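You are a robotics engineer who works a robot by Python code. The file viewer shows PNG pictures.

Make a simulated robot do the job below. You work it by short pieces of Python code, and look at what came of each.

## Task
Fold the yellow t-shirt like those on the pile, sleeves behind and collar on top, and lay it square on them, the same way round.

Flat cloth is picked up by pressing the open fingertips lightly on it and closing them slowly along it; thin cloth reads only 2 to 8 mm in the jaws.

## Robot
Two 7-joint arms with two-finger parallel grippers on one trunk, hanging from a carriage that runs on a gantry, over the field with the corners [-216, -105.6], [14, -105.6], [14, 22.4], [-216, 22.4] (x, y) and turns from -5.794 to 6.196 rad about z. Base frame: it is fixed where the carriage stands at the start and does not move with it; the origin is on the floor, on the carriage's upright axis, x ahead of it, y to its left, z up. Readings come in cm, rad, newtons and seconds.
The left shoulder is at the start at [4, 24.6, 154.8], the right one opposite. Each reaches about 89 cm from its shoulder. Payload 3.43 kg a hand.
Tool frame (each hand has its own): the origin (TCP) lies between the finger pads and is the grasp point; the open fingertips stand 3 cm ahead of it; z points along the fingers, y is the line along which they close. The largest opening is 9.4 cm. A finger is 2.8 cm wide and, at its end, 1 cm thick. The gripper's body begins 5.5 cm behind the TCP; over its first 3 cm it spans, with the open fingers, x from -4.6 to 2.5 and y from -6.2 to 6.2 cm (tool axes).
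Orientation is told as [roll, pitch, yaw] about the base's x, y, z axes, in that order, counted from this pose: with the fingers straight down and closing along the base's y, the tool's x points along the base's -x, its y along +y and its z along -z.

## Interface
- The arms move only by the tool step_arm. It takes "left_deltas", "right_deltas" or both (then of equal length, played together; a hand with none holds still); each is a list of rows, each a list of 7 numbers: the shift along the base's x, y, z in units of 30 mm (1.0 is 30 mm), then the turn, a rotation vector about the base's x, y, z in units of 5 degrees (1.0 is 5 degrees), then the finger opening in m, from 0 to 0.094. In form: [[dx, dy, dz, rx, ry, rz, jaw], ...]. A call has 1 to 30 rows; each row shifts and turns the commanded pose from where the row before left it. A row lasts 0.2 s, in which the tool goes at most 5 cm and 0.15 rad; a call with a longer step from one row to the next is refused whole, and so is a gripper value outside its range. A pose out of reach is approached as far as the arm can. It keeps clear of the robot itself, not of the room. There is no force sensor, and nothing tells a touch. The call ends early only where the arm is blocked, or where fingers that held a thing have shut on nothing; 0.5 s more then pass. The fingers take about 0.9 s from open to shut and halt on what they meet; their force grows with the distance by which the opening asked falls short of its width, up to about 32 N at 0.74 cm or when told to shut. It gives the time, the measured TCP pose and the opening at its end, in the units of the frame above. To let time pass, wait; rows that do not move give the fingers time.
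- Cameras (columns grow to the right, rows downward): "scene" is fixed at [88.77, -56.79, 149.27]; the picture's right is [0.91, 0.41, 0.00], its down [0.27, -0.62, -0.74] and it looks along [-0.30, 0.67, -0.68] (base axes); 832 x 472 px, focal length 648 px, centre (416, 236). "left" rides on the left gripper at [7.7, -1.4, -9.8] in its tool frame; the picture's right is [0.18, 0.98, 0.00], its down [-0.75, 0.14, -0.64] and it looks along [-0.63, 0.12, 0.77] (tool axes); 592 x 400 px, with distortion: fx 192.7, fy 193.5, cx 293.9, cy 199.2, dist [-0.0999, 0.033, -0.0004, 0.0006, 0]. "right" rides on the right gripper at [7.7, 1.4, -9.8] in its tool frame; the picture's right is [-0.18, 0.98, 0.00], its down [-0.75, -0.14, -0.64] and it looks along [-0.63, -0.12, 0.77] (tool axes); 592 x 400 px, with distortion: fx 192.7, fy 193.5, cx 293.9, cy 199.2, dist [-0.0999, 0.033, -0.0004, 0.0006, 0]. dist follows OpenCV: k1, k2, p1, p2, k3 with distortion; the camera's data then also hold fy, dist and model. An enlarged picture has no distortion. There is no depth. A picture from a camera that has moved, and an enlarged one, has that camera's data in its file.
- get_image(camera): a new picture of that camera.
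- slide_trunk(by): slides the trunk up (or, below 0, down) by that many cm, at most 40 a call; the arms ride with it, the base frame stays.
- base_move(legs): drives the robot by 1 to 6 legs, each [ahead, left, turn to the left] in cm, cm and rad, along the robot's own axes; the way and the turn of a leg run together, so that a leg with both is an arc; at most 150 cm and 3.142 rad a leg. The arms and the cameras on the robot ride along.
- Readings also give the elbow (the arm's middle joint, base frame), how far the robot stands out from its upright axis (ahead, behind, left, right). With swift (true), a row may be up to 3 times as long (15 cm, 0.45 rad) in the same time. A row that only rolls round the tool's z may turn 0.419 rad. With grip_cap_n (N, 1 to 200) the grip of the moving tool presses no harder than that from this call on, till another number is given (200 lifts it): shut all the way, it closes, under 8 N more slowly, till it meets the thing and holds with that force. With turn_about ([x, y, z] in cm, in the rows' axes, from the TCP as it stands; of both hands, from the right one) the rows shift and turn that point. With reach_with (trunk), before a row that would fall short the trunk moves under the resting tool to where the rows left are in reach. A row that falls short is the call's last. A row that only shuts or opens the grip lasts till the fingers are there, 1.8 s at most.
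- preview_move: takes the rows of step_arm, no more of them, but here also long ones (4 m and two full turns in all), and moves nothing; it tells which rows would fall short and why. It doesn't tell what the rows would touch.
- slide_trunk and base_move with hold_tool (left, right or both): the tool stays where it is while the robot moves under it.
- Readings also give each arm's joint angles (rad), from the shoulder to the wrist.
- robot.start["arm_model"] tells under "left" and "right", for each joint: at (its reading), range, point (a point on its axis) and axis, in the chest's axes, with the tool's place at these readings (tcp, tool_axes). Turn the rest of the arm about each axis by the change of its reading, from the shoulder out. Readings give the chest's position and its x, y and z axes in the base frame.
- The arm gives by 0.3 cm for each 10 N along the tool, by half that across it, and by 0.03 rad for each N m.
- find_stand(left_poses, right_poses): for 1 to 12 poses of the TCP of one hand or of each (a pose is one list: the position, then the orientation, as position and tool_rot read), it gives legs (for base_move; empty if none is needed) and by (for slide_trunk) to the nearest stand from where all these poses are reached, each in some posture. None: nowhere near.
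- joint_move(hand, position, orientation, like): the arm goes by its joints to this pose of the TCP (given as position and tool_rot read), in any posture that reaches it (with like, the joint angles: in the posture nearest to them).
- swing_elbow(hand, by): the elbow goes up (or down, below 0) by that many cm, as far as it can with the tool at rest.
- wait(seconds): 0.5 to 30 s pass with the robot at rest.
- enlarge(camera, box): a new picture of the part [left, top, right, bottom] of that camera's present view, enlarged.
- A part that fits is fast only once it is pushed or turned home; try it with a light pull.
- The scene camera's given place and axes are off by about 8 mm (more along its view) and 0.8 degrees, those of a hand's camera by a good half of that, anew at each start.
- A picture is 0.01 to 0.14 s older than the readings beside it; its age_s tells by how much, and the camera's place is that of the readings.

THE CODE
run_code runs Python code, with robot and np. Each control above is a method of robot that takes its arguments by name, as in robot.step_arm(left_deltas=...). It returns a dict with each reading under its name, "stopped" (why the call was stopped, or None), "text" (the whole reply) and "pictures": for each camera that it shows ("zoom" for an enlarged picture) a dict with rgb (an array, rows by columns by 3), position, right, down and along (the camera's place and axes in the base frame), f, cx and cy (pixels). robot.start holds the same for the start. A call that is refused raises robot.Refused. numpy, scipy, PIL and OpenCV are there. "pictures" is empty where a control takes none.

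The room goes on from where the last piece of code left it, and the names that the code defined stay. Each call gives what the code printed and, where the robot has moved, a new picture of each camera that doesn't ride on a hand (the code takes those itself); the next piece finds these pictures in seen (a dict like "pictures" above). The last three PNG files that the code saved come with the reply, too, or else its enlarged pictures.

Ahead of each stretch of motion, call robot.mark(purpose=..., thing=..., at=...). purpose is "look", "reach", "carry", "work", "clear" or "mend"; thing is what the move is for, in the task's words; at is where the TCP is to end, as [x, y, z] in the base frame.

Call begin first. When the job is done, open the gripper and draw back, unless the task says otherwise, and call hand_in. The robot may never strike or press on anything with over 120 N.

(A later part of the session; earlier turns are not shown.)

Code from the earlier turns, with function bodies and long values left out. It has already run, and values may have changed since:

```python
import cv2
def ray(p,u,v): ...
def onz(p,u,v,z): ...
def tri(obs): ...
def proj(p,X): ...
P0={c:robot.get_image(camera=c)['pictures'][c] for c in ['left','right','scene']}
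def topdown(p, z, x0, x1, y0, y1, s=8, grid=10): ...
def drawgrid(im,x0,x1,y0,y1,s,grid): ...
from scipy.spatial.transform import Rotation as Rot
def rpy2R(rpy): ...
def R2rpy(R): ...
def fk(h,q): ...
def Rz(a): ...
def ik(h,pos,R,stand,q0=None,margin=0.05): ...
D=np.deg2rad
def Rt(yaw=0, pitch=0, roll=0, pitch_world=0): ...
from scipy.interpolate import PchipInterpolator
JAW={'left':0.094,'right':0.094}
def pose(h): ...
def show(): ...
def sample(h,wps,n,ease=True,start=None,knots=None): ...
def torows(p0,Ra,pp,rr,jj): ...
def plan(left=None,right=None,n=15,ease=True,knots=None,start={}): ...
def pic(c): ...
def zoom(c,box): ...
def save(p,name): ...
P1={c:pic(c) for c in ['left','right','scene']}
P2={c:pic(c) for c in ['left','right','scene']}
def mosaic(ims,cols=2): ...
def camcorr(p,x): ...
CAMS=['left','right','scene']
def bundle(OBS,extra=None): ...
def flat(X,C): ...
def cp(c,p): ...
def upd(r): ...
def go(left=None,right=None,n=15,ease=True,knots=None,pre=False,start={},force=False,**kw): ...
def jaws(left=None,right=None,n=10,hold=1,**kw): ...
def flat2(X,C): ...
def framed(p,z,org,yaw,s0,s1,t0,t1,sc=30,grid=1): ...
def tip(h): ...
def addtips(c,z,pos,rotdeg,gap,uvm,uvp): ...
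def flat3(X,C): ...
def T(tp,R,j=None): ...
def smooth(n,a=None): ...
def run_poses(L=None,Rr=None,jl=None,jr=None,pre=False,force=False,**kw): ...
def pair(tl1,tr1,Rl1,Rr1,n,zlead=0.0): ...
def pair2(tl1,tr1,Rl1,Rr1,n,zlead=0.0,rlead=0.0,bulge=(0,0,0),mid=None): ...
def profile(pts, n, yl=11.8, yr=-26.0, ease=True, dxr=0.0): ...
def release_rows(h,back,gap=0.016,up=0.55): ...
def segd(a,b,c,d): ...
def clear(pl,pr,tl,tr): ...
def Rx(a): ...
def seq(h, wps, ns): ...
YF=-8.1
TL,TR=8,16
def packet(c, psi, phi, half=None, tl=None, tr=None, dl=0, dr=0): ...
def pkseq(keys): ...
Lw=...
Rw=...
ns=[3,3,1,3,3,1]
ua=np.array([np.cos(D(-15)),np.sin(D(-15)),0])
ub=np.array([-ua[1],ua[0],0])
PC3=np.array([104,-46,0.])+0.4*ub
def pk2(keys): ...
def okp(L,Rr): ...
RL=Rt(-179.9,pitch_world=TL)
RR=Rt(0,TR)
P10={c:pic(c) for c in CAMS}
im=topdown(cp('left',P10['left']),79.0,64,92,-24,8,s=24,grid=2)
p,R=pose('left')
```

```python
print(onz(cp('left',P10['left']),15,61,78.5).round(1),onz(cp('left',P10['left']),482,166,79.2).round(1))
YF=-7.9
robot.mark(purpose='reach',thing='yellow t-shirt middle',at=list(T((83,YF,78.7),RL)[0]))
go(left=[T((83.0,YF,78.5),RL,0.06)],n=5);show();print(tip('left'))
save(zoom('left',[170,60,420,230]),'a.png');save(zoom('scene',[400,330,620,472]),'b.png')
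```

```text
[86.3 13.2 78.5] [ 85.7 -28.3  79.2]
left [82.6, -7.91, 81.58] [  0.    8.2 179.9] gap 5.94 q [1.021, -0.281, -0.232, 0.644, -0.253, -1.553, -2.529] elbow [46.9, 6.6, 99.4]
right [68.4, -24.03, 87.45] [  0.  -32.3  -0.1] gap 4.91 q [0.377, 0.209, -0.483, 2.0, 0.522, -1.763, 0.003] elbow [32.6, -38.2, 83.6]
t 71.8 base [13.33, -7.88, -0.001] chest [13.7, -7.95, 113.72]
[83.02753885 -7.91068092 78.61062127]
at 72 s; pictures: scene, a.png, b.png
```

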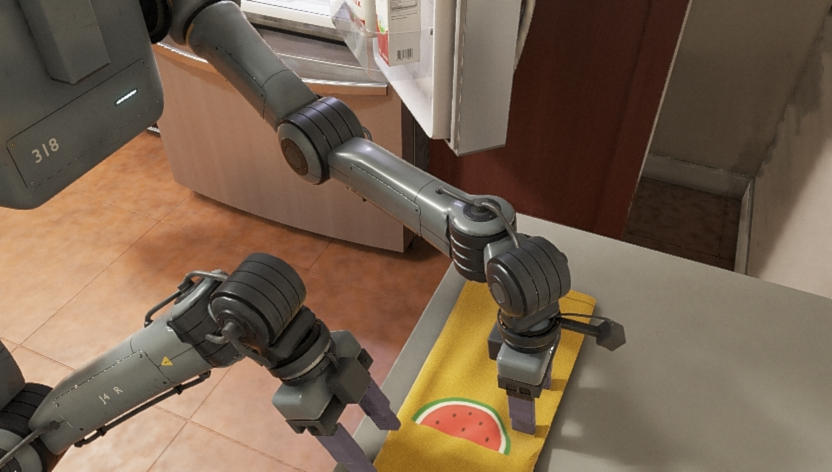

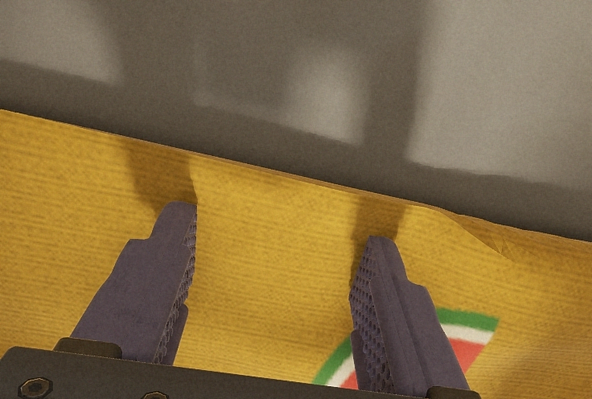

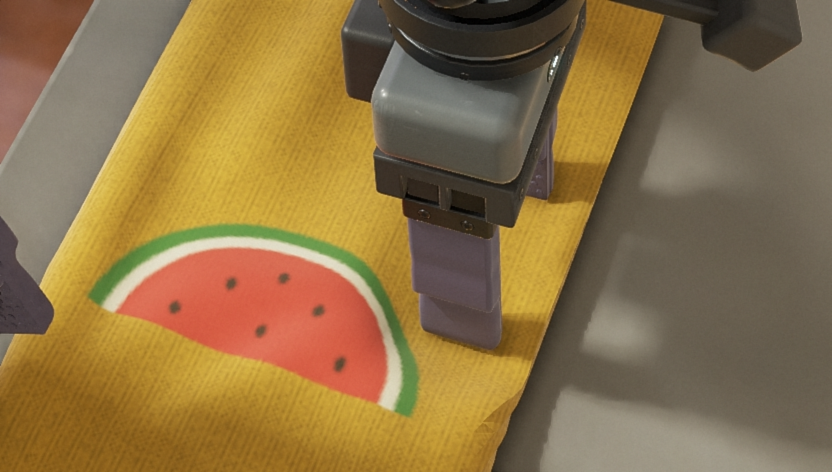

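```python
def pinch(h,dz=-0.15,n=12):
    js=np.linspace(JAW[h],0,n+1)[1:]
    rows=[[0,0,dz/3*0.7,0,0,0,float(JAW[h])]]+[[0,0,dz/3*0.3/n,0,0,0,float(j)] for j in js]+[[0,0,0,0,0,0,0.0]]
    JAW[h]=0.0
    return upd(robot.step_arm(**{h+'_deltas':rows}))
robot.mark(purpose='reach',thing='yellow t-shirt middle',at=list(pose('left')[0]))
pinch('left');show();print(tip('left'))
save(zoom('left',[170,60,420,230]),'a.png');save(zoom('scene',[380,310,620,472]),'b.png');save(zoom('right',[300,40,560,200]),'c.png')
```

```text
left [82.71, -7.94, 81.59] [ 1.000e-01  8.000e+00 -1.797e+02] gap 0.87 q [1.031, -0.283, -0.227, 0.627, -0.251, -1.548, -2.525] elbow [47.0, 6.5, 99.7]
right [68.44, -24.03, 87.47] [  0.  -32.3  -0.1] gap 4.91 q [0.377, 0.209, -0.483, 2.0, 0.522, -1.763, 0.003] elbow [32.6, -38.2, 83.6]
t 81.4 base [13.33, -7.88, -0.001] chest [13.73, -7.96, 113.71]
[83.12865552 -7.94365867 78.61935795]
at 81 s; pictures: scene, a.png, b.png, c.png
```

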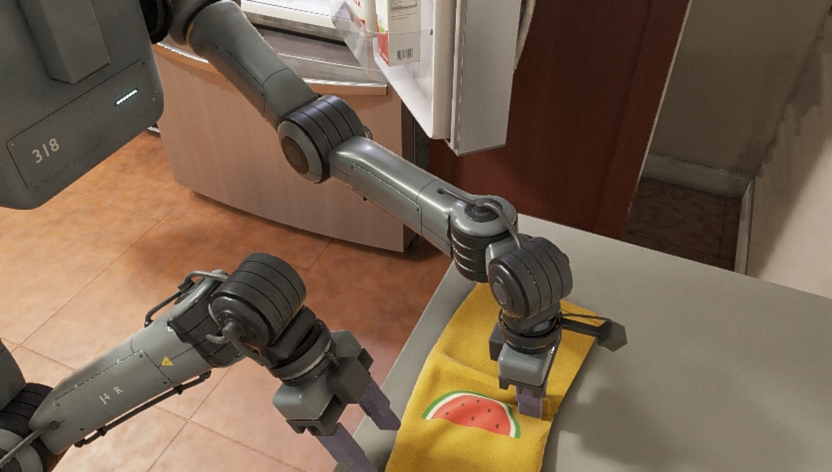

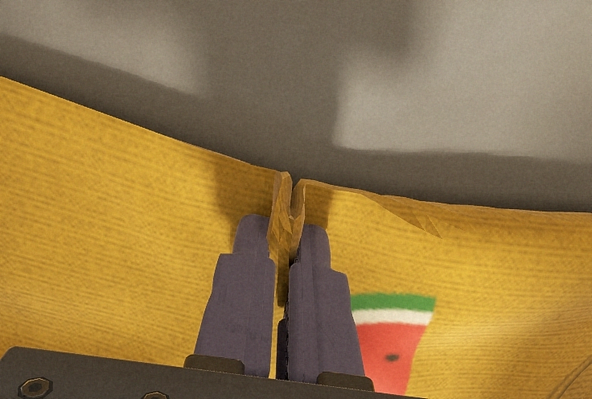

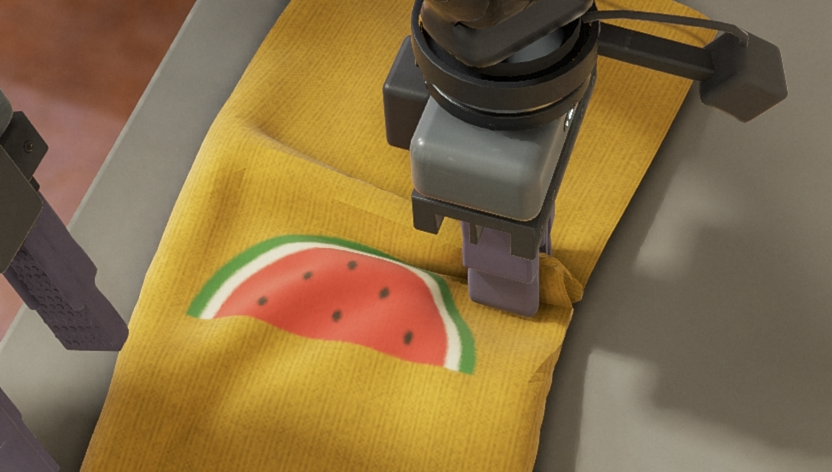

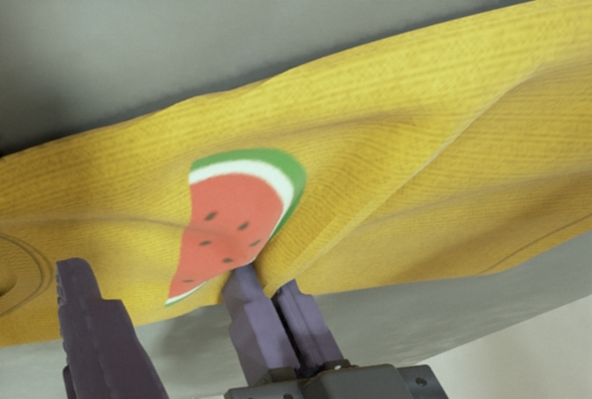

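```python
P11={c:pic(c) for c in CAMS}
Zs=zoom('scene',[360,250,640,472])
save(topdown(cp('scene',Zs),79.6,62,94,-28,18,s=20,grid=2),'a.png')
save(topdown(cp('right',P11['right']),79.6,62,94,-34,12,s=20,grid=2),'b.png')
Zr=zoom('right',[340,60,440,140]);save(Zr,'c.png')
print(tri([(cp('scene',P11['scene']),422,418),(cp('right',P11['right']),381,100)]))
```

```text
(array([ 71.61341762, -15.59069157,  79.03565926]), [np.float64(0.17754812553886756), np.float64(0.17754812553887656)])
at 81 s; pictures: a.png, b.png, c.png
```

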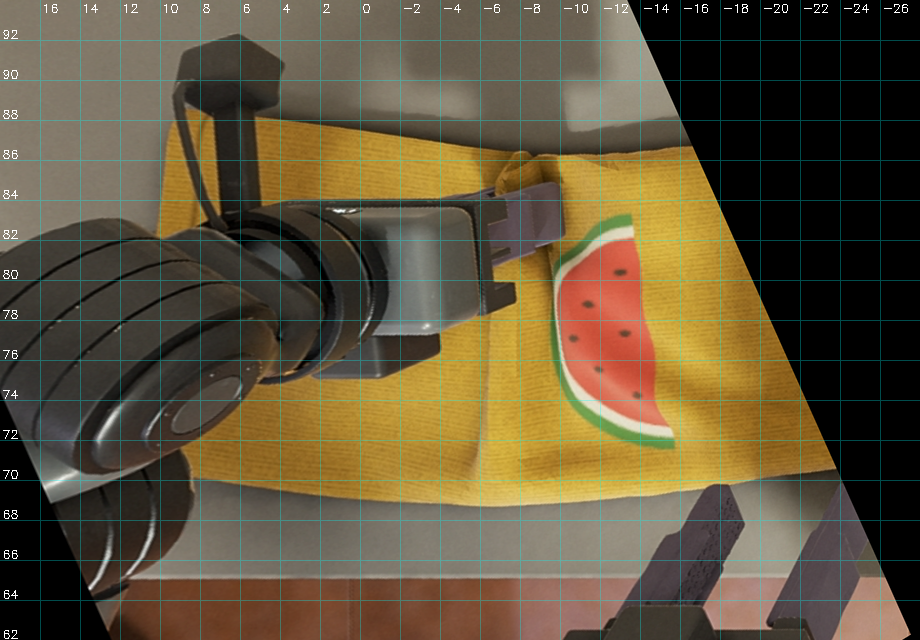

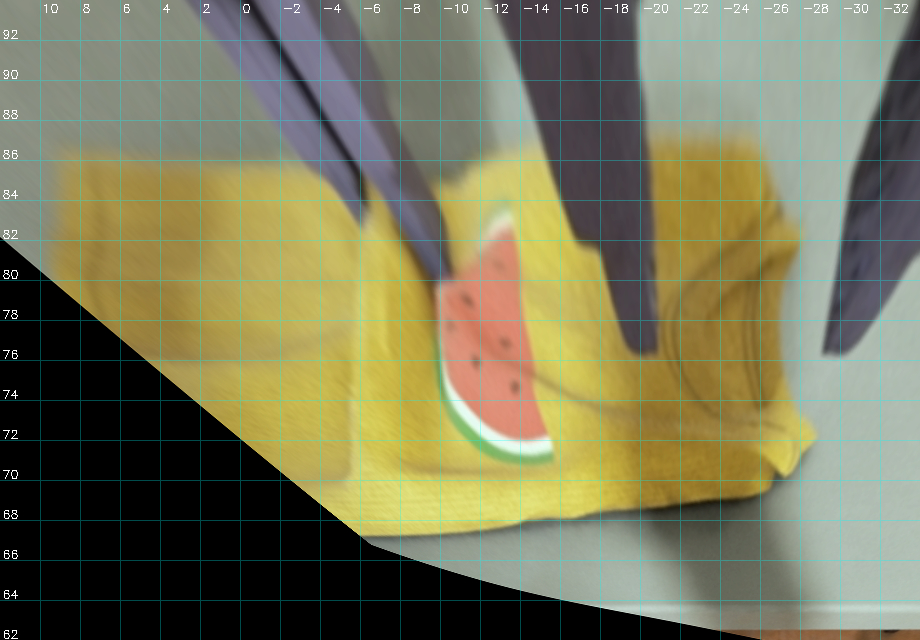

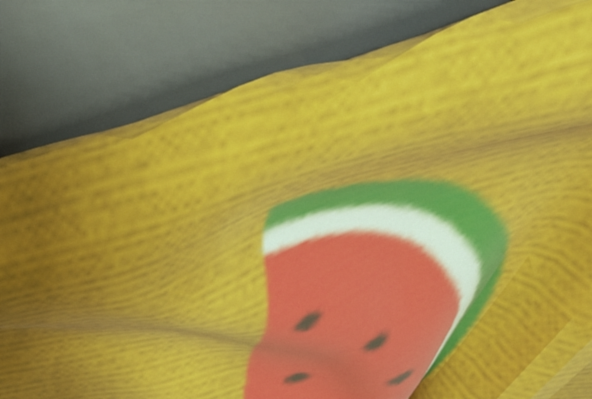

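```python
tl=tip('left');RLc=pose('left')[1]
Ll=[T(tl+[0,0,1.15*min(1,u*1.4)],Rx(-30*u)@RLc) for u in smooth(7)];Ll+= [Ll[-1]]*7
p0,Ra,pp,rr,jj=sample('right',[T((70.8,-15,84.5),Rt(0,25),0.048),T((71.3,-7.7,82.3),RR,0.047)],14)
Rr_=list(zip(pp,rr))
robot.mark(purpose='reach',thing='yellow t-shirt middle',at=list(T((71.3,-7.7,78.8),RR)[0]))
run_poses(Ll,Rr_,None,jj);show();print(tip('left'),tip('right'))
Zr=zoom('right',[150,40,450,230]);save(Zr,'a.png')
im=topdown(cp('right',Zr),80,64,84,-20,4,s=30,grid=2)
p,R=pose('right')
for sx in(-1.4,1.4):
  for sy in (-3.35,-2.35,0,2.35,3.35):
    q=p+R@[sx,sy,3];cv2.circle(im,(int((4-q[1])*30),int((84-q[0])*30)),3,(255,0,0),-1)
save(im,'b.png')
```

```text
left [82.61, -6.42, 82.09] [  30.2    6.8 -175.8] gap 0.82 q [0.916, -0.311, 0.374, 0.803, -0.653, -1.503, -2.475] elbow [45.3, 7.4, 96.2]
right [70.39, -7.67, 85.18] [  0.1 -15.9   0.1] gap 4.61 q [0.625, -0.11, -0.648, 1.524, 0.408, -1.89, 0.255] elbow [39.3, -27.0, 88.1]
t 84.5 base [13.33, -7.88, -0.001] chest [13.69, -7.94, 113.77]
[83.02793965 -7.90211007 79.51537844] [71.21328367 -7.66235342 82.29518709]
at 85 s; pictures: scene, a.png, b.png
```

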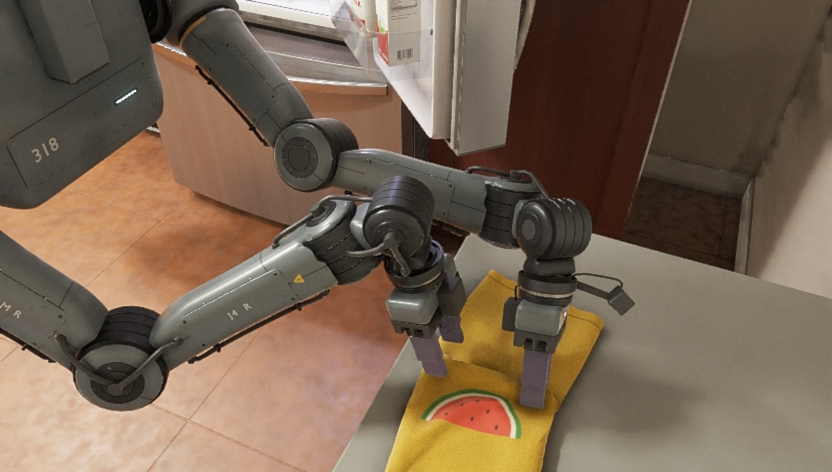

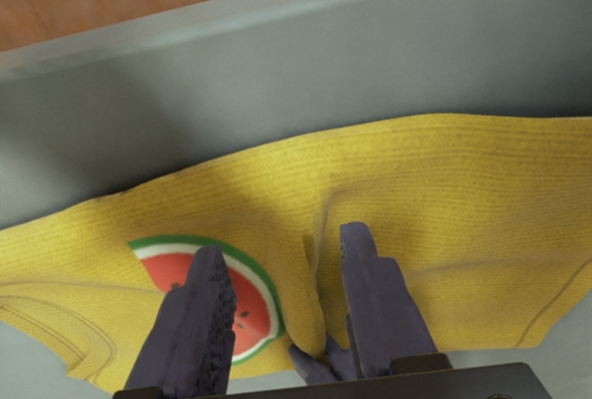

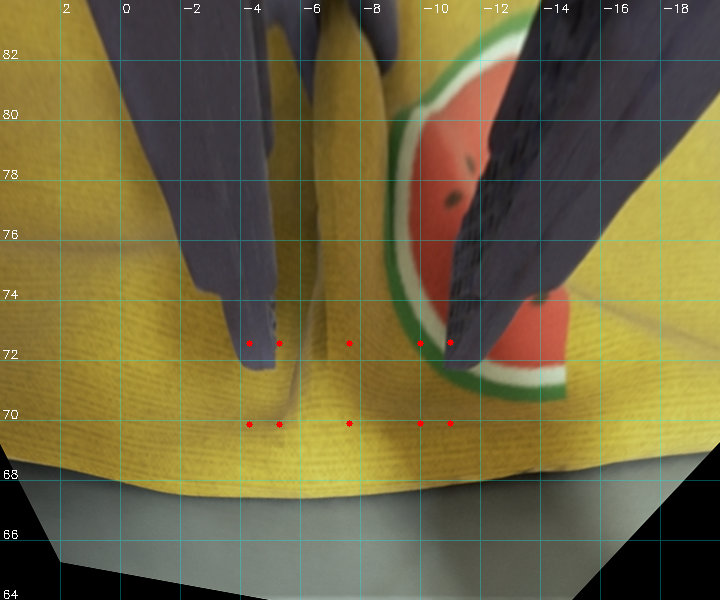

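```python
robot.mark(purpose='reach',thing='yellow t-shirt middle',at=list(T((71.2,-7.25,78.8),RR)[0]))
go(right=[T((71.2,-7.25,81.3),RR,0.047),T((71.2,-7.25,78.5),RR,0.047)],n=6);print(tip('right'))
Zr0=zoom('right',[150,40,450,230]);save(Zr0,'a.png')
if tip('right')[2]>78.62:
    jaws(right=0.0,n=5,hold=0)
show();print(tip('left'),tip('right'))
Zr=zoom('right',[200,70,400,210]);save(Zr,'b.png');save(zoom('scene',[380,310,620,472]),'c.png')
```

```text
[71.2761511  -7.2263477  78.78602913]
left [82.67, -6.43, 82.12] [  30.3    6.9 -175.8] gap 0.82 q [0.916, -0.311, 0.374, 0.801, -0.653, -1.503, -2.477] elbow [45.3, 7.4, 96.2]
right [70.48, -7.18, 81.68] [  0.2 -16.1   0.3] gap 0.87 q [0.578, -0.119, -0.653, 1.48, 0.408, -1.801, 0.253] elbow [38.0, -26.71, 87.1]
t 93.2 base [13.33, -7.88, -0.001] chest [13.73, -7.94, 113.78]
[83.09052734 -7.91711625 79.54868866] [71.31187264 -7.16384048 78.79768725]
at 93 s; pictures: scene, a.png, b.png, c.png
```

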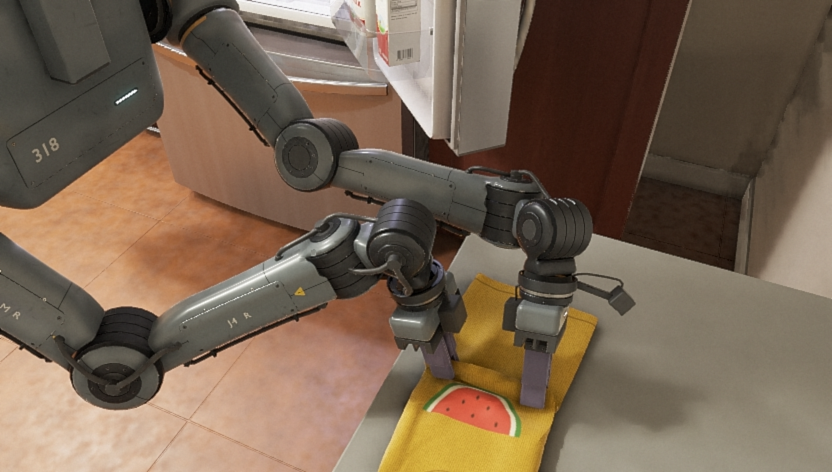

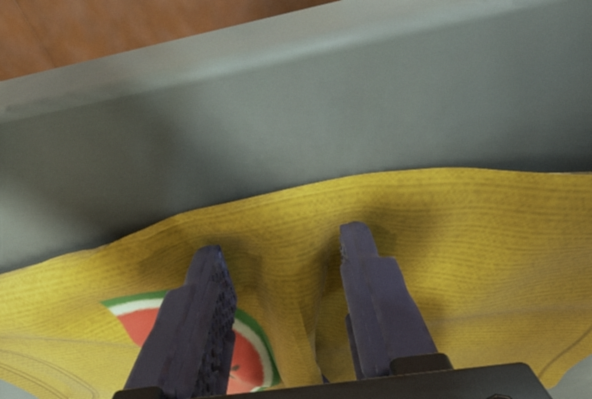

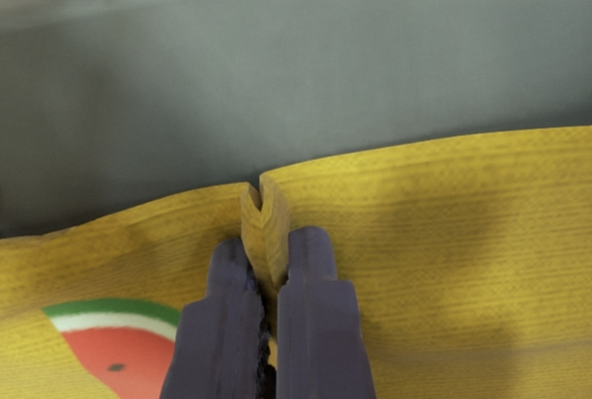

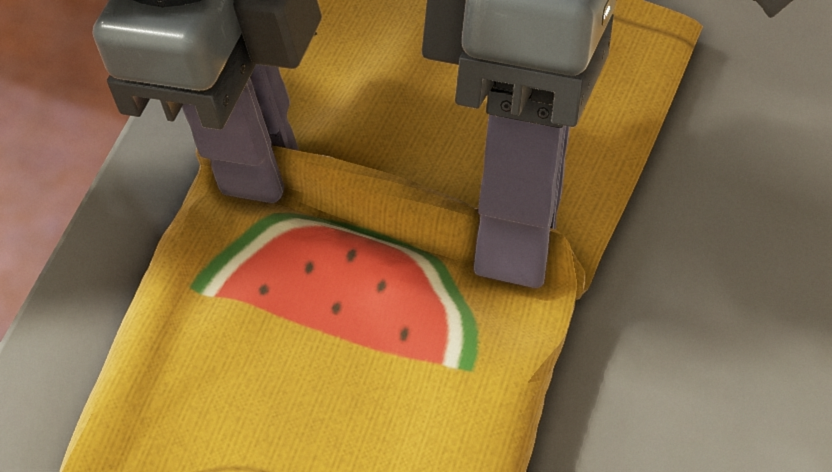

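```python
robot.mark(purpose='work',thing='yellow t-shirt',at=list(pose('right')[0]+[0,0,24]))
upd(robot.slide_trunk(by=24));show();print(tip('left'),tip('right'))
P12={c:pic(c) for c in CAMS}
save(mosaic([P12['left'],P12['right']]),'a.png')
save(mosaic([zoom('left',[190,40,390,200]),zoom('right',[190,40,390,200])]),'b.png')
```

```text
left [82.61, -6.4, 105.96] [  30.2    6.8 -175.7] gap 0.83 q [0.923, -0.3, 0.368, 0.784, -0.691, -1.491, -2.438] elbow [45.5, 7.7, 120.4]
right [70.37, -7.27, 105.24] [  0.1 -15.9   0.2] gap 0.84 q [0.578, -0.115, -0.665, 1.471, 0.454, -1.798, 0.222] elbow [38.0, -26.8, 111.1]
t 96.6 base [13.33, -7.88, -0.001] chest [13.67, -7.95, 137.75]
[ 83.02942155  -7.88169139 103.38537844] [ 71.19327561  -7.26153014 102.35518709]
at 97 s; pictures: scene, a.png, b.png
```

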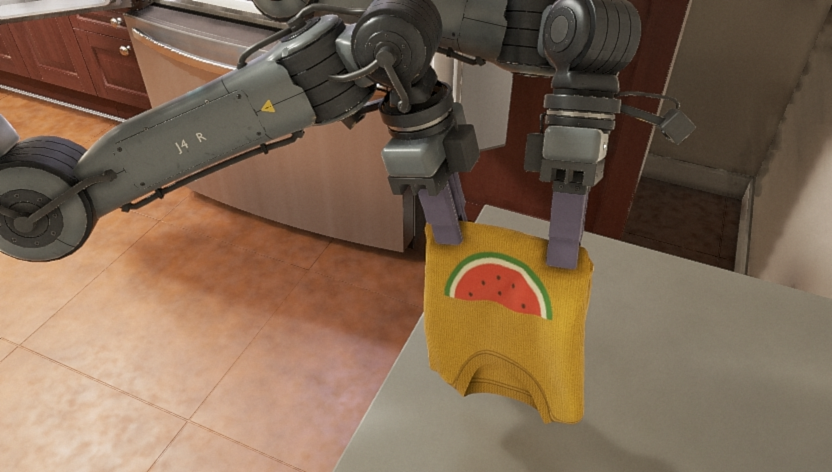

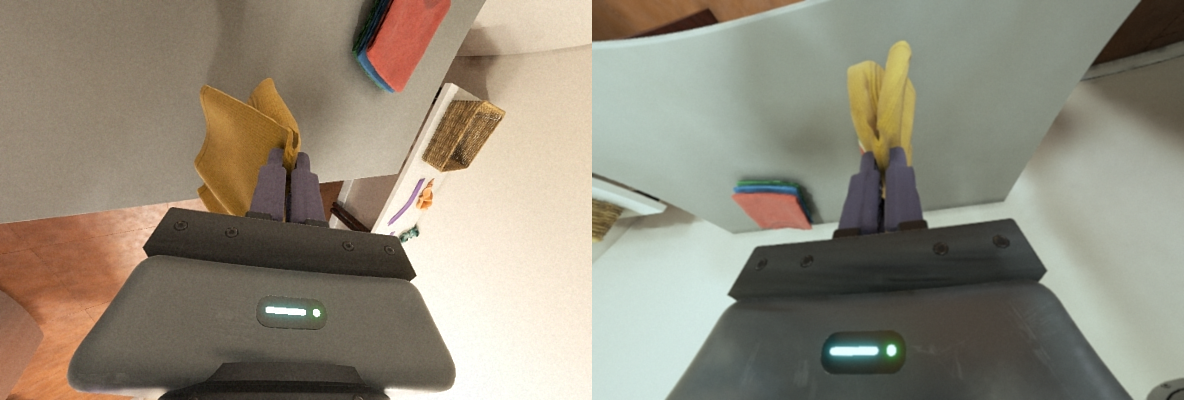

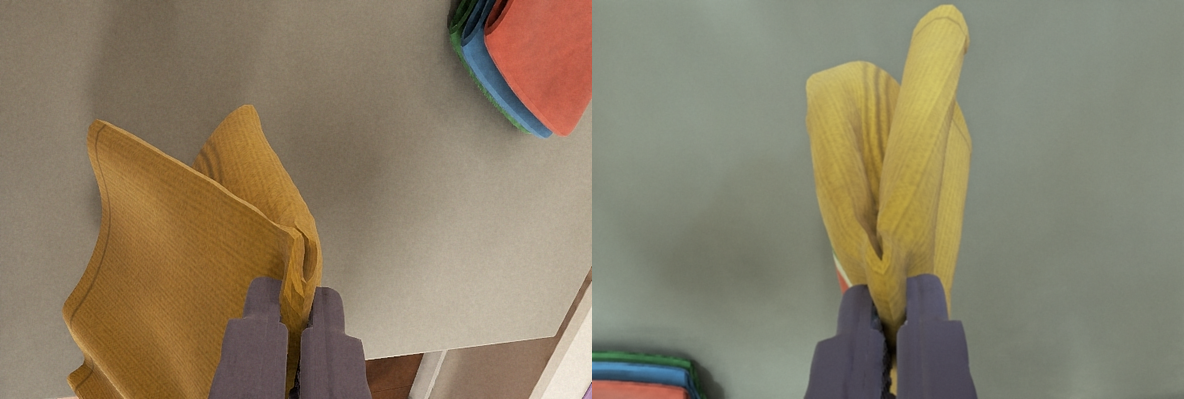

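```python
HALF=5.92
def pkpath(keys,n,ease=True,k0=None):
    # keys: (x,y,z,psi,phiL,phiR); the first is the present state, whose mismatch fades out
    K=np.array(keys,float)
    L=[max(np.linalg.norm(K[i+1,:3]-K[i,:3]),22*D(np.hypot(K[i+1,3]-K[i,3],np.abs(K[i+1,4:]-K[i,4:]).max()))) for i in range(len(K)-1)]
    k=np.r_[0,np.cumsum(L)];k/=k[-1]
    u=smooth(n) if ease else np.arange(1,n+1)/n
    Q=PchipInterpolator(k,K)(u)
    a,b=pk2([K[0]]);A,B=pk2(Q);out=[]
    for h,w0,W in (('left',a[0],A),('right',b[0],B)):
        p,R=pose(h);dp=p-w0[0];dr=Rot.from_matrix(R@w0[1].T).as_rotvec()
        out.append([(w[0]+dp*max(0,1-uu*2),Rot.from_rotvec(dr*max(0,1-uu*2)).as_matrix()@w[1]) for w,uu in zip(W,u)])
    return out
c=(tip('left')+tip('right'))/2
for f1,f2,f3,dy in ((15,32,50,-4),(20,35,48,-4),(15,32,50,-8)):
    keys=[(*c,-90,30,0),(77.5,-8+dy*.5,103.5,-72,30,f1),(79,-8+dy,104,-50,max(30,f2),f2),(82,-8+dy,105.5,-30,f3,f3),(87,-8+dy*.7,108,-15,64,64)]
    L_,R_=pkpath(keys,17)
    if run_poses(L_,R_,pre=True): break
else: raise SystemExit
robot.mark(purpose='carry',thing='folded yellow t-shirt',at=list(R_[-1][0]))
run_poses(L_,R_);show();print(tip('left'),tip('right'))
P13={c:pic(c) for c in CAMS}
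save(mosaic([P13['left'],P13['right']]),'a.png')
```

```text
left_deltas max step 1.27 0.137
right_deltas max step 1.98 0.123
every row is in reach
left [85.9, -4.83, 109.48] [ 64.2   3.8 -98. ] gap 0.81 q [0.515, -0.148, -0.44, 1.342, 0.372, -0.759, -1.665] elbow [36.5, 10.4, 110.1]
right [82.78, -16.61, 109.37] [-65.3  -6.9  89.4] gap 0.81 q [1.063, 0.518, -1.436, 1.56, 0.017, -0.995, -0.017] elbow [44.9, -46.7, 123.0]
t 102.6 base [13.33, -7.88, -0.001] chest [13.68, -7.95, 137.72]
[ 88.58741012  -5.11966798 108.17849345] [ 85.50736075 -16.4894644  108.12622571]
at 103 s; pictures: scene, a.png
```

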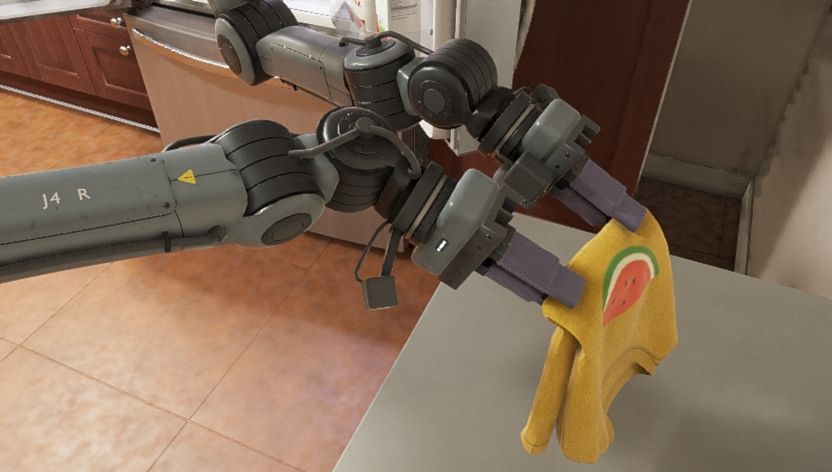

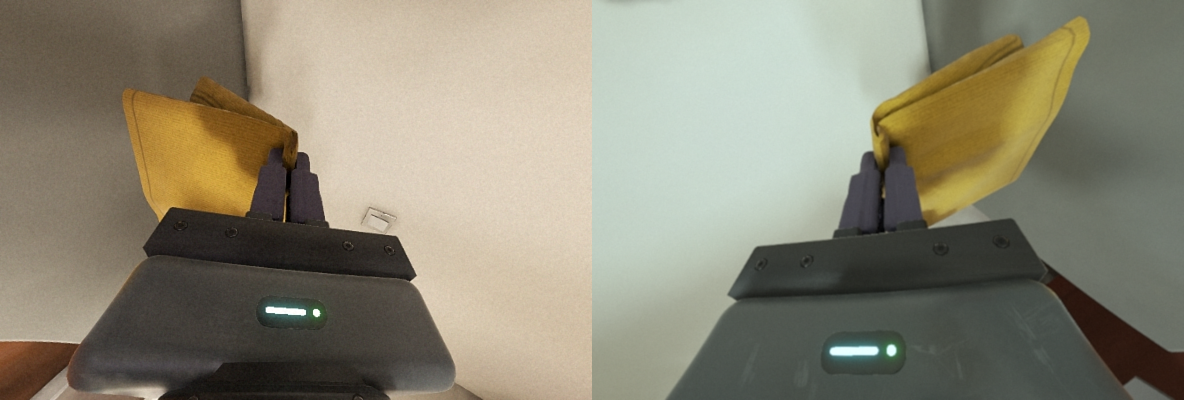

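```python
sc=cp('scene',P13['scene']);lc=cp('left',P13['left']);rc=cp('right',P13['right'])
c=(tip('left')+tip('right'))/2
def rel(X): d=X-c;return np.array([d@ua,d@ub,d[2]]).round(1)
for n_,o in {'hemR':[(sc,532,452),(rc,490,17),(lc,160,219)],'hemR2':[(sc,532,452),(rc,490,17)],'shR':[(sc,590,462),(rc,423,35)],'shL':[(sc,675,342),(lc,202,77)],'hemL':[(lc,124,91),(rc,418,182)]}.items():
    X,e=tri(o);print(n_,X.round(1),rel(X),np.round(e,2))
save(zoom('scene',[500,190,700,472]),'a.png')
save(mosaic([zoom('left',[100,50,330,230]),zoom('right',[260,0,510,230])]),'b.png')
```

```text
hemR [ 85.4 -20.   88.6] [  0.8  -9.3 -19.6] [0.3  0.42 0.69]
hemR2 [ 85.7 -20.2  88.9] [  1.1  -9.4 -19.2] [0.02 0.02]
shR [ 91.  -19.6  89.5] [  6.1  -7.4 -18.7] [0.42 0.42]
shL [96.5 -2.4 91.7] [  7.   10.6 -16.4] [0.01 0.01]
hemL [87.9 -2.2 90.3] [ -1.4   8.5 -17.9] [0.14 0.14]
at 104 s; pictures: a.png, b.png
```

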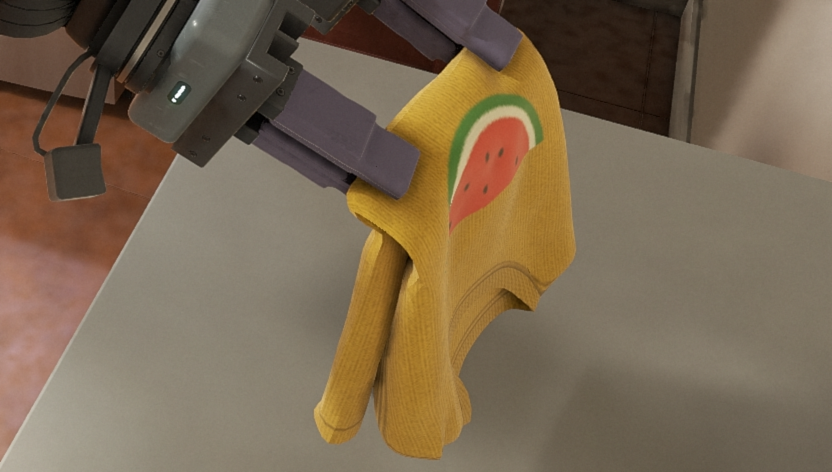

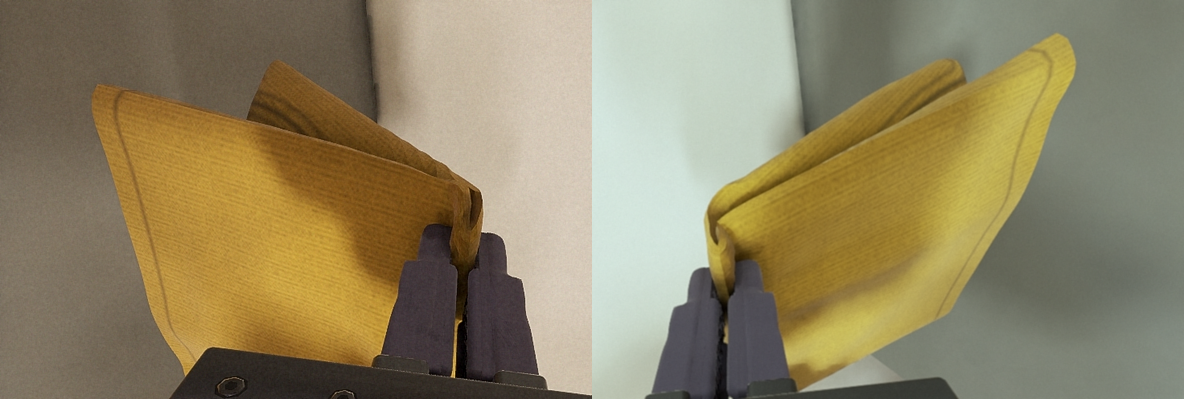

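```python
X,e=tri([(cp('right',P1['right']),140,113),(cp('left',P12['left']),445,84),(cp('right',P2['right']),117,208),(cp('right',P12['right']),73,207)]);print('shelf corner',X.round(1),np.round(e,1))
save(mosaic([topdown(cp('left',P12['left']),X[2],-20,130,-140,-50,s=5,grid=10),topdown(cp('right',P0['right']),X[2],-20,130,-140,-50,s=5,grid=10)]),'a.png')
for th in (-4,-6,-8):
  for yb in (-38,-40,-42,-44):
    best=None
    for s_ in np.arange(1,8,0.25):
        l,r=packet(PC3+s_*ua+[0,0,102.5],-15,88)
        st=(13.7,yb,D(th),106)
        ql,el,pl=ik('left',l[0],l[1],st,q0=np.array([1.3,-0.2,0,0.4,0,0,-1.5]));qr,er,pr=ik('right',r[0],r[1],st,q0=np.array([1.3,-0.2,0,0.4,0,0,-1.5]))
        if el<0.1 and er<0.1: best=(s_,ql.round(2).tolist(),qr.round(2).tolist())
        else: break
    print(th,yb,best)
```

```text
shelf corner [101.9 -91.4  76.4] [1.4 1.4 0.5 0.3]
-4 -38 (np.float64(1.75), [1.53, -0.19, -1.56, 0.18, 0.01, -0.31, -0.02], [1.12, -0.23, -0.1, 0.76, 0.17, -0.36, -1.63])
-4 -40 (np.float64(2.25), [1.45, -0.2, -0.82, 0.18, 0.16, -0.22, -0.8], [1.17, -0.26, -0.1, 0.67, 0.2, -0.31, -1.63])
-4 -42 (np.float64(3.0), [1.47, -0.15, -1.05, 0.17, 0.1, -0.23, -0.56], [1.25, -0.29, -0.09, 0.52, 0.22, -0.24, -1.61])
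-4 -44 (np.float64(3.5), [1.43, -0.19, -0.23, 0.18, 0.16, -0.11, -1.38], [1.37, -0.31, -0.13, 0.29, 0.25, -0.15, -1.52])
-6 -38 (np.float64(2.5), [1.48, -0.17, -1.11, 0.18, 0.13, -0.28, -0.51], [1.22, -0.26, -0.09, 0.58, 0.16, -0.27, -1.61])
-6 -40 (np.float64(3.25), [1.49, -0.14, -1.2, 0.17, 0.09, -0.26, -0.39], [1.32, -0.29, -0.09, 0.39, 0.18, -0.18, -1.57])
-6 -42 (np.float64(3.25), [1.32, -0.2, -0.06, 0.4, 0.2, -0.19, -1.6], [1.44, -0.28, -0.57, 0.18, 0.19, -0.18, -1.05])
-6 -44 (np.float64(3.0), [1.24, -0.17, -0.06, 0.56, 0.17, -0.26, -1.61], [1.53, -0.25, -1.58, 0.18, 0.01, -0.3, 0.01])
-8 -38 (np.float64(3.25), [1.44, -0.25, 0.16, 0.18, 0.25, -0.04, -1.77], [1.49, -0.2, -1.23, 0.18, 0.06, -0.21, -0.35])
-8 -40 (np.float64(2.75), [1.25, -0.2, -0.07, 0.54, 0.23, -0.25, -1.62], [1.44, -0.29, -0.52, 0.18, 0.17, -0.15, -1.1])
-8 -42 (np.float64(2.5), [1.18, -0.16, -0.07, 0.66, 0.2, -0.31, -1.63], [1.53, -0.26, -1.56, 0.18, 0.01, -0.28, -0.01])
-8 -44 (np.float64(2.0), [1.12, -0.13, -0.06, 0.78, 0.18, -0.37, -1.64], [1.53, -0.29, -1.57, 0.18, 0.01, -0.31, -0.0])
at 104 s; pictures: a.png
```

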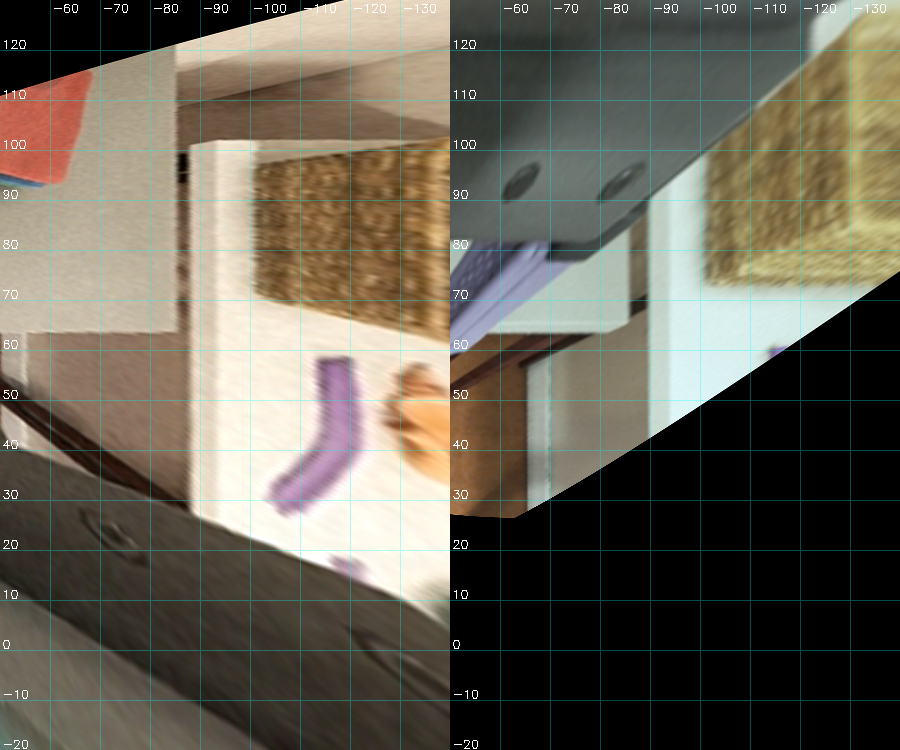

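```python
robot.mark(purpose='carry',thing='folded yellow t-shirt',at=[82,-57,109])
upd(robot.base_move(legs=[[2.2,-33,-0.10]]));show()
upd(robot.slide_trunk(by=-30,hold_tool='both'));show();print(tip('left'),tip('right'))
P14={c:pic(c) for c in CAMS}
save(mosaic([P14['left'],P14['right']]),'a.png')
```

```text
left [86.03, -44.61, 109.46] [  64.1    3.8 -103.4] gap 0.81 q [0.513, -0.147, -0.438, 1.344, 0.37, -0.761, -1.665] elbow [38.3, -24.8, 110.1]
right [81.84, -56.12, 109.38] [-65.3  -6.9  83.9] gap 0.81 q [1.061, 0.518, -1.435, 1.56, 0.016, -0.995, -0.017] elbow [41.3, -82.4, 123.0]
t 106.0 base [13.66, -40.7, -0.098] chest [13.85, -40.92, 137.71]
left [86.0, -44.66, 109.49] [  64.1    3.8 -103.4] gap 0.81 q [1.012, -0.164, -0.463, 1.459, 0.545, -1.363, -1.782] elbow [49.0, -26.5, 92.8]
right [81.82, -56.13, 109.43] [-65.3  -6.9  84. ] gap 0.81 q [1.107, 0.133, -0.401, 1.593, -1.073, -1.407, 0.023] elbow [46.5, -72.0, 95.5]
t 111.0 base [13.65, -40.73, -0.098] chest [13.85, -40.96, 108.01]
[ 88.64535515 -45.20232885 108.18310461] [ 84.54663381 -56.26599106 108.18622571]
at 111 s; pictures: scene, a.png
```

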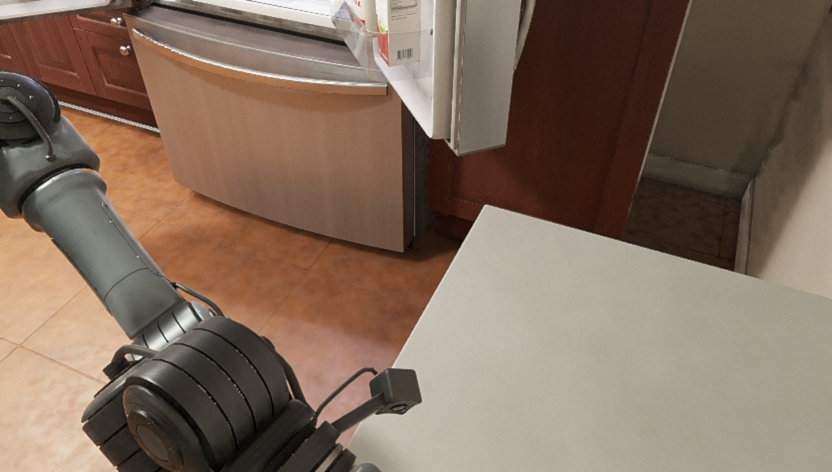

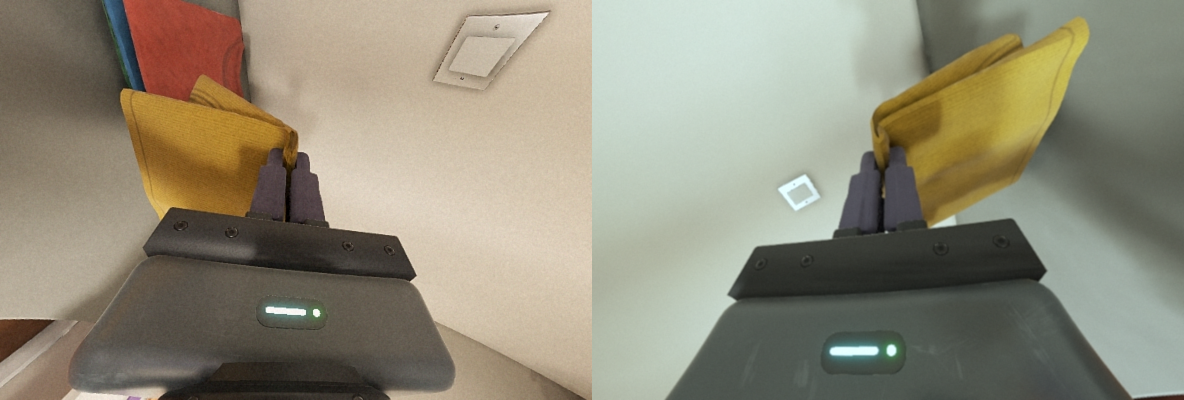

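```python
def PK(s,z,phi,t=0.0,psi=-15): 
    p=PC3+s*ua+t*ub;return (p[0],p[1],z,psi,phi,phi)
def now(psi,phi):
    c=(tip('left')+tip('right'))/2;return (*c,psi,phi,phi)
for s_ in (2,2.5,3,3.5,4):
  for ph in (85,92):
    L_,R_=pkpath([now(-20.6,64),PK(-8,106.5,78,-1.5,-16),PK(s_,104.3,ph)],16)
    print(s_,ph,okp(L_,R_))
```

```text
2 85 OK
2 92 OK
2.5 85 OK
2.5 92 OK
3 85 OK
3 92 OK
3.5 85 OK
3.5 92 OK
4 85 left hand row 15: the arm is stretched
4 92 left hand row 15: the arm is stretched
at 111 s; pictures: scene
```

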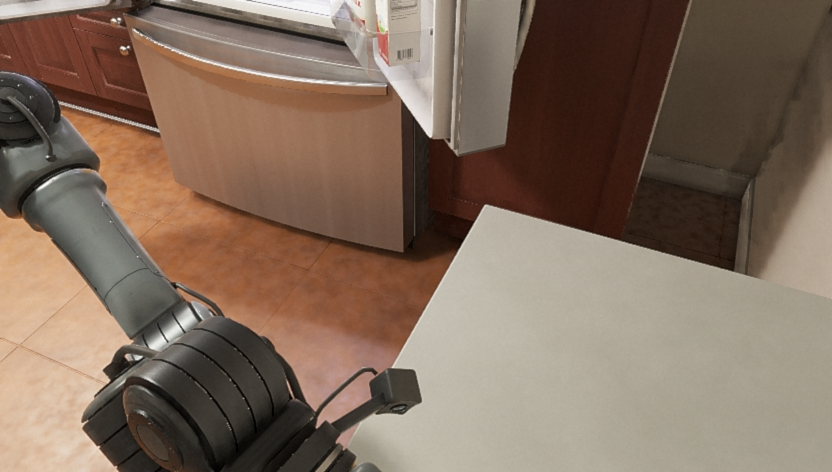

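```python
L_,R_=pkpath([now(-20.6,64),PK(-8,106.5,78,-1.5,-16),PK(3.3,104.2,92)],15)
a,b=pk2([PK(2,100,90),PK(-4,94,86),PK(-9,89,82),PK(-13,85.5,78),PK(-8,85.3,76)])
print(okp(L_+a,R_+b))
robot.mark(purpose='carry',thing='folded yellow t-shirt',at=list(R_[-1][0]))
run_poses(L_,R_);show();print(tip('left'),tip('right'))
P15={c:pic(c) for c in CAMS}
save(mosaic([P15['left'],P15['right']]),'a.png')
```

```text
OK
left [105.79, -40.34, 104.14] [ 91.7  -0.1 -96.9] gap 0.8 q [1.429, -0.267, 0.417, 0.183, 0.148, 0.073, -2.019] elbow [52.4, -27.7, 105.9]
right [102.91, -52.21, 104.11] [-92.    0.6  90.9] gap 0.8 q [1.47, -0.089, -1.466, 0.389, 0.141, -0.347, -0.176] elbow [49.3, -62.9, 104.6]
t 115.7 base [13.65, -40.73, -0.098] chest [13.86, -40.93, 107.71]
[108.76710375 -40.69941591 104.22759839] [105.90773055 -52.16036549 104.21558393]
at 116 s; pictures: scene, a.png
```

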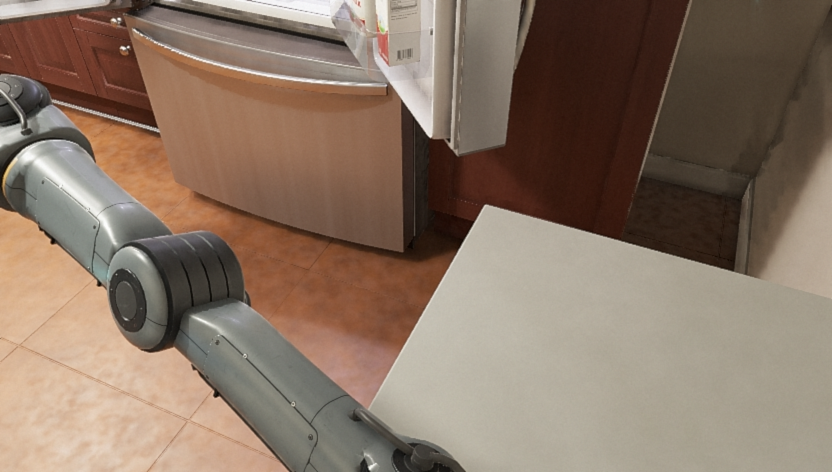

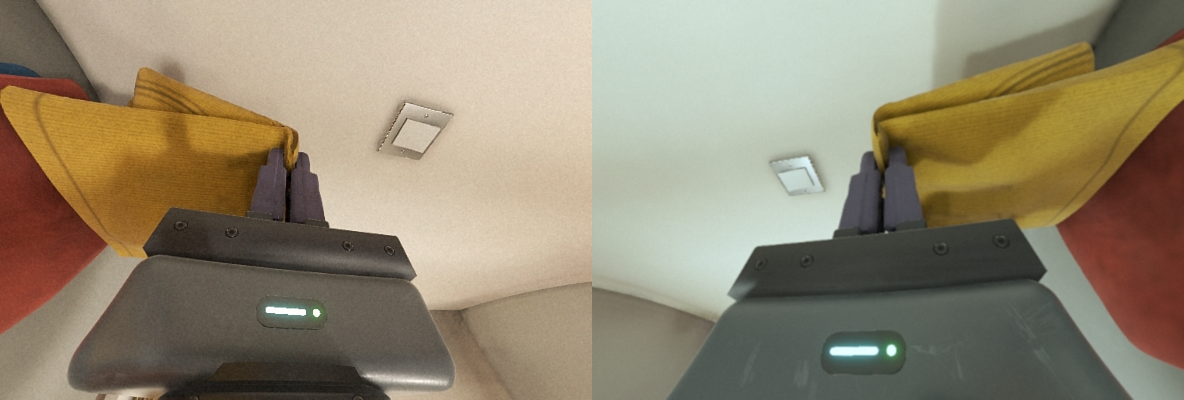

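```python
def pf(X): d=np.array(X)-PC3;return np.array([d@ua,d@ub,d[2]]).round(1)
lc=cp('left',P15['left']);rc=cp('right',P15['right'])
X,e=tri([(lc,1,91),(rc,452,227)]);print('hemL',pf(X),np.round(e,2))
print('hemR',[pf(onz(lc,140,258,z)) for z in (84.5,85.5)])
print('shL',[pf(onz(lc,140,69,z)) for z in (87,88.5)],'shR',[pf(onz(rc,495,43,z)) for z in (86,87.5)])
save(mosaic([framed(lc,83.5,PC3,-15,-14,16,-14,14,sc=20,grid=2),framed(rc,83.5,PC3,-15,-14,16,-14,14,sc=20,grid=2)]),'a.png')
```

```text
hemL [ 2.8  8.2 86.3] [0.04 0.04]
hemR [array([  9. , -14.7,  84.5]), array([  7.9, -13.2,  85.5])]
shL [array([14.3, 10.5, 87. ]), array([11.9, 10.6, 88.5])] shR [array([13.3, -7.5, 86. ]), array([11.5, -8.3, 87.5])]
at 116 s; pictures: a.png
```

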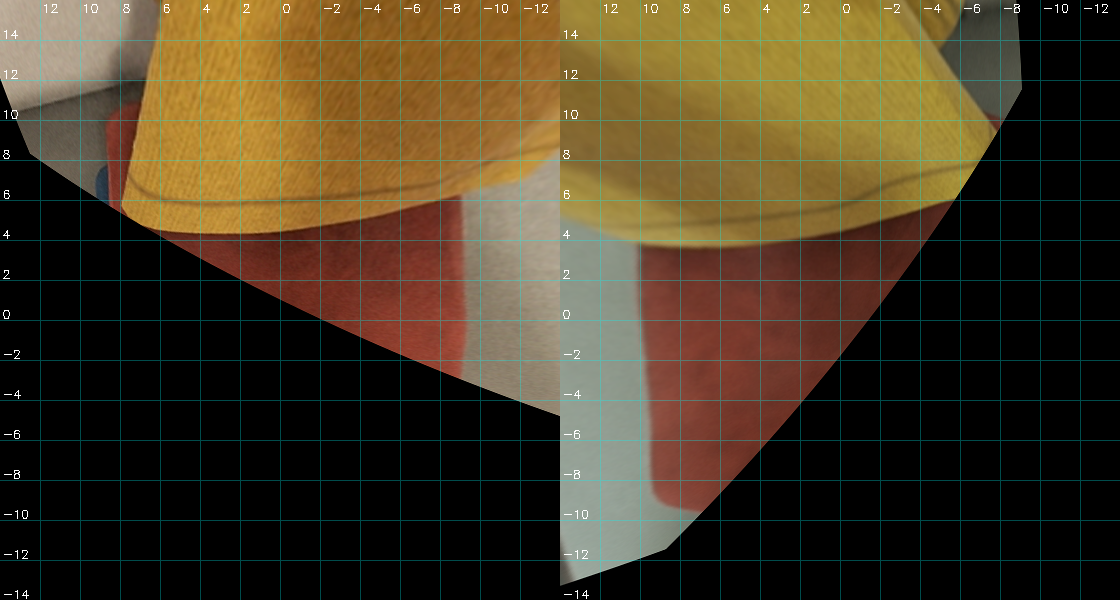

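```python
L_,R_=pkpath([now(-15,92),PK(3.1,101.4,92),PK(-1.5,99.6,91),PK(-5.5,97.6,89),PK(-9,94.6,87)],12)
robot.mark(purpose='carry',thing='folded yellow t-shirt',at=list(R_[-1][0]))
run_poses(L_,R_);show();print(pf(tip('left')),pf(tip('right')))
P16={c:pic(c) for c in CAMS}
save(mosaic([P16['left'],P16['right']]),'a.png')
save(mosaic([zoom('left',[90,40,330,260]),zoom('right',[260,0,500,240])]),'b.png')
```

```text
left_deltas max step 2.19 0.016
right_deltas max step 2.23 0.016
left hand would fall short: row 7 (row 7: the arm would meet the robot's body; short by 1.5 cm and 0.017 rad; another posture of the arm reaches the last pose; with reach_with the robot looks for a place from which the rows are in reach)
Traceback (most recent call last):
  File "code66", line 4, in <module>
    run_poses(L_,R_);show();print(pf(tip('left')),pf(tip('right')))
    ~~~~~~~~~^^^^^^^
  File "code31", line 20, in run_poses
    raise RuntimeError('not moved')
RuntimeError: not moved
at 116 s; pictures: scene
```

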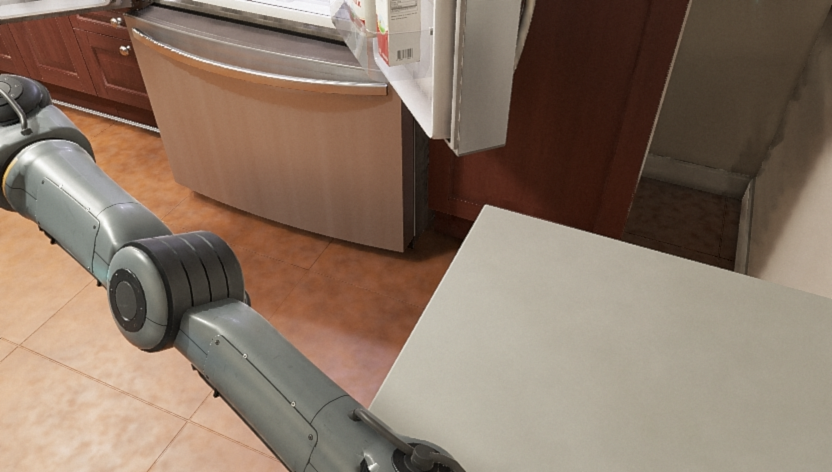

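```python
def arc(n,ph=(92,91,89,87),full=False):
    k=[now(-15,92),PK(3.1,101.4,ph[0]),PK(-1.5,99.6,ph[1]),PK(-5.5,97.6,ph[2]),PK(-9,94.6,ph[3])]
    return pkpath(k,n)
a,b=pk2([PK(-11.8,91.5,84),PK(-14,88,81),PK(-15,85.2,78),PK(-12,85.1,78),PK(-8,85.1,78)])
for n in (8,10,14,18,22):
  for ph in ((92,91,89,87),(90,86,83,82),(88,82,80,80)):
    L_,R_=arc(n,ph);print(n,ph,okp(L_+a,R_+b))
```

```text
8 (92, 91, 89, 87) left hand row 5: the arm would meet the robot's body
8 (90, 86, 83, 82) OK
8 (88, 82, 80, 80) OK
10 (92, 91, 89, 87) OK
10 (90, 86, 83, 82) OK
10 (88, 82, 80, 80) OK
14 (92, 91, 89, 87) left hand row 8: the arm would meet the robot's body
14 (90, 86, 83, 82) OK
14 (88, 82, 80, 80) OK
18 (92, 91, 89, 87) OK
18 (90, 86, 83, 82) OK
18 (88, 82, 80, 80) OK
22 (92, 91, 89, 87) left hand row 12: the arm would meet the robot's body
22 (90, 86, 83, 82) OK
22 (88, 82, 80, 80) OK
at 116 s; pictures: scene
```

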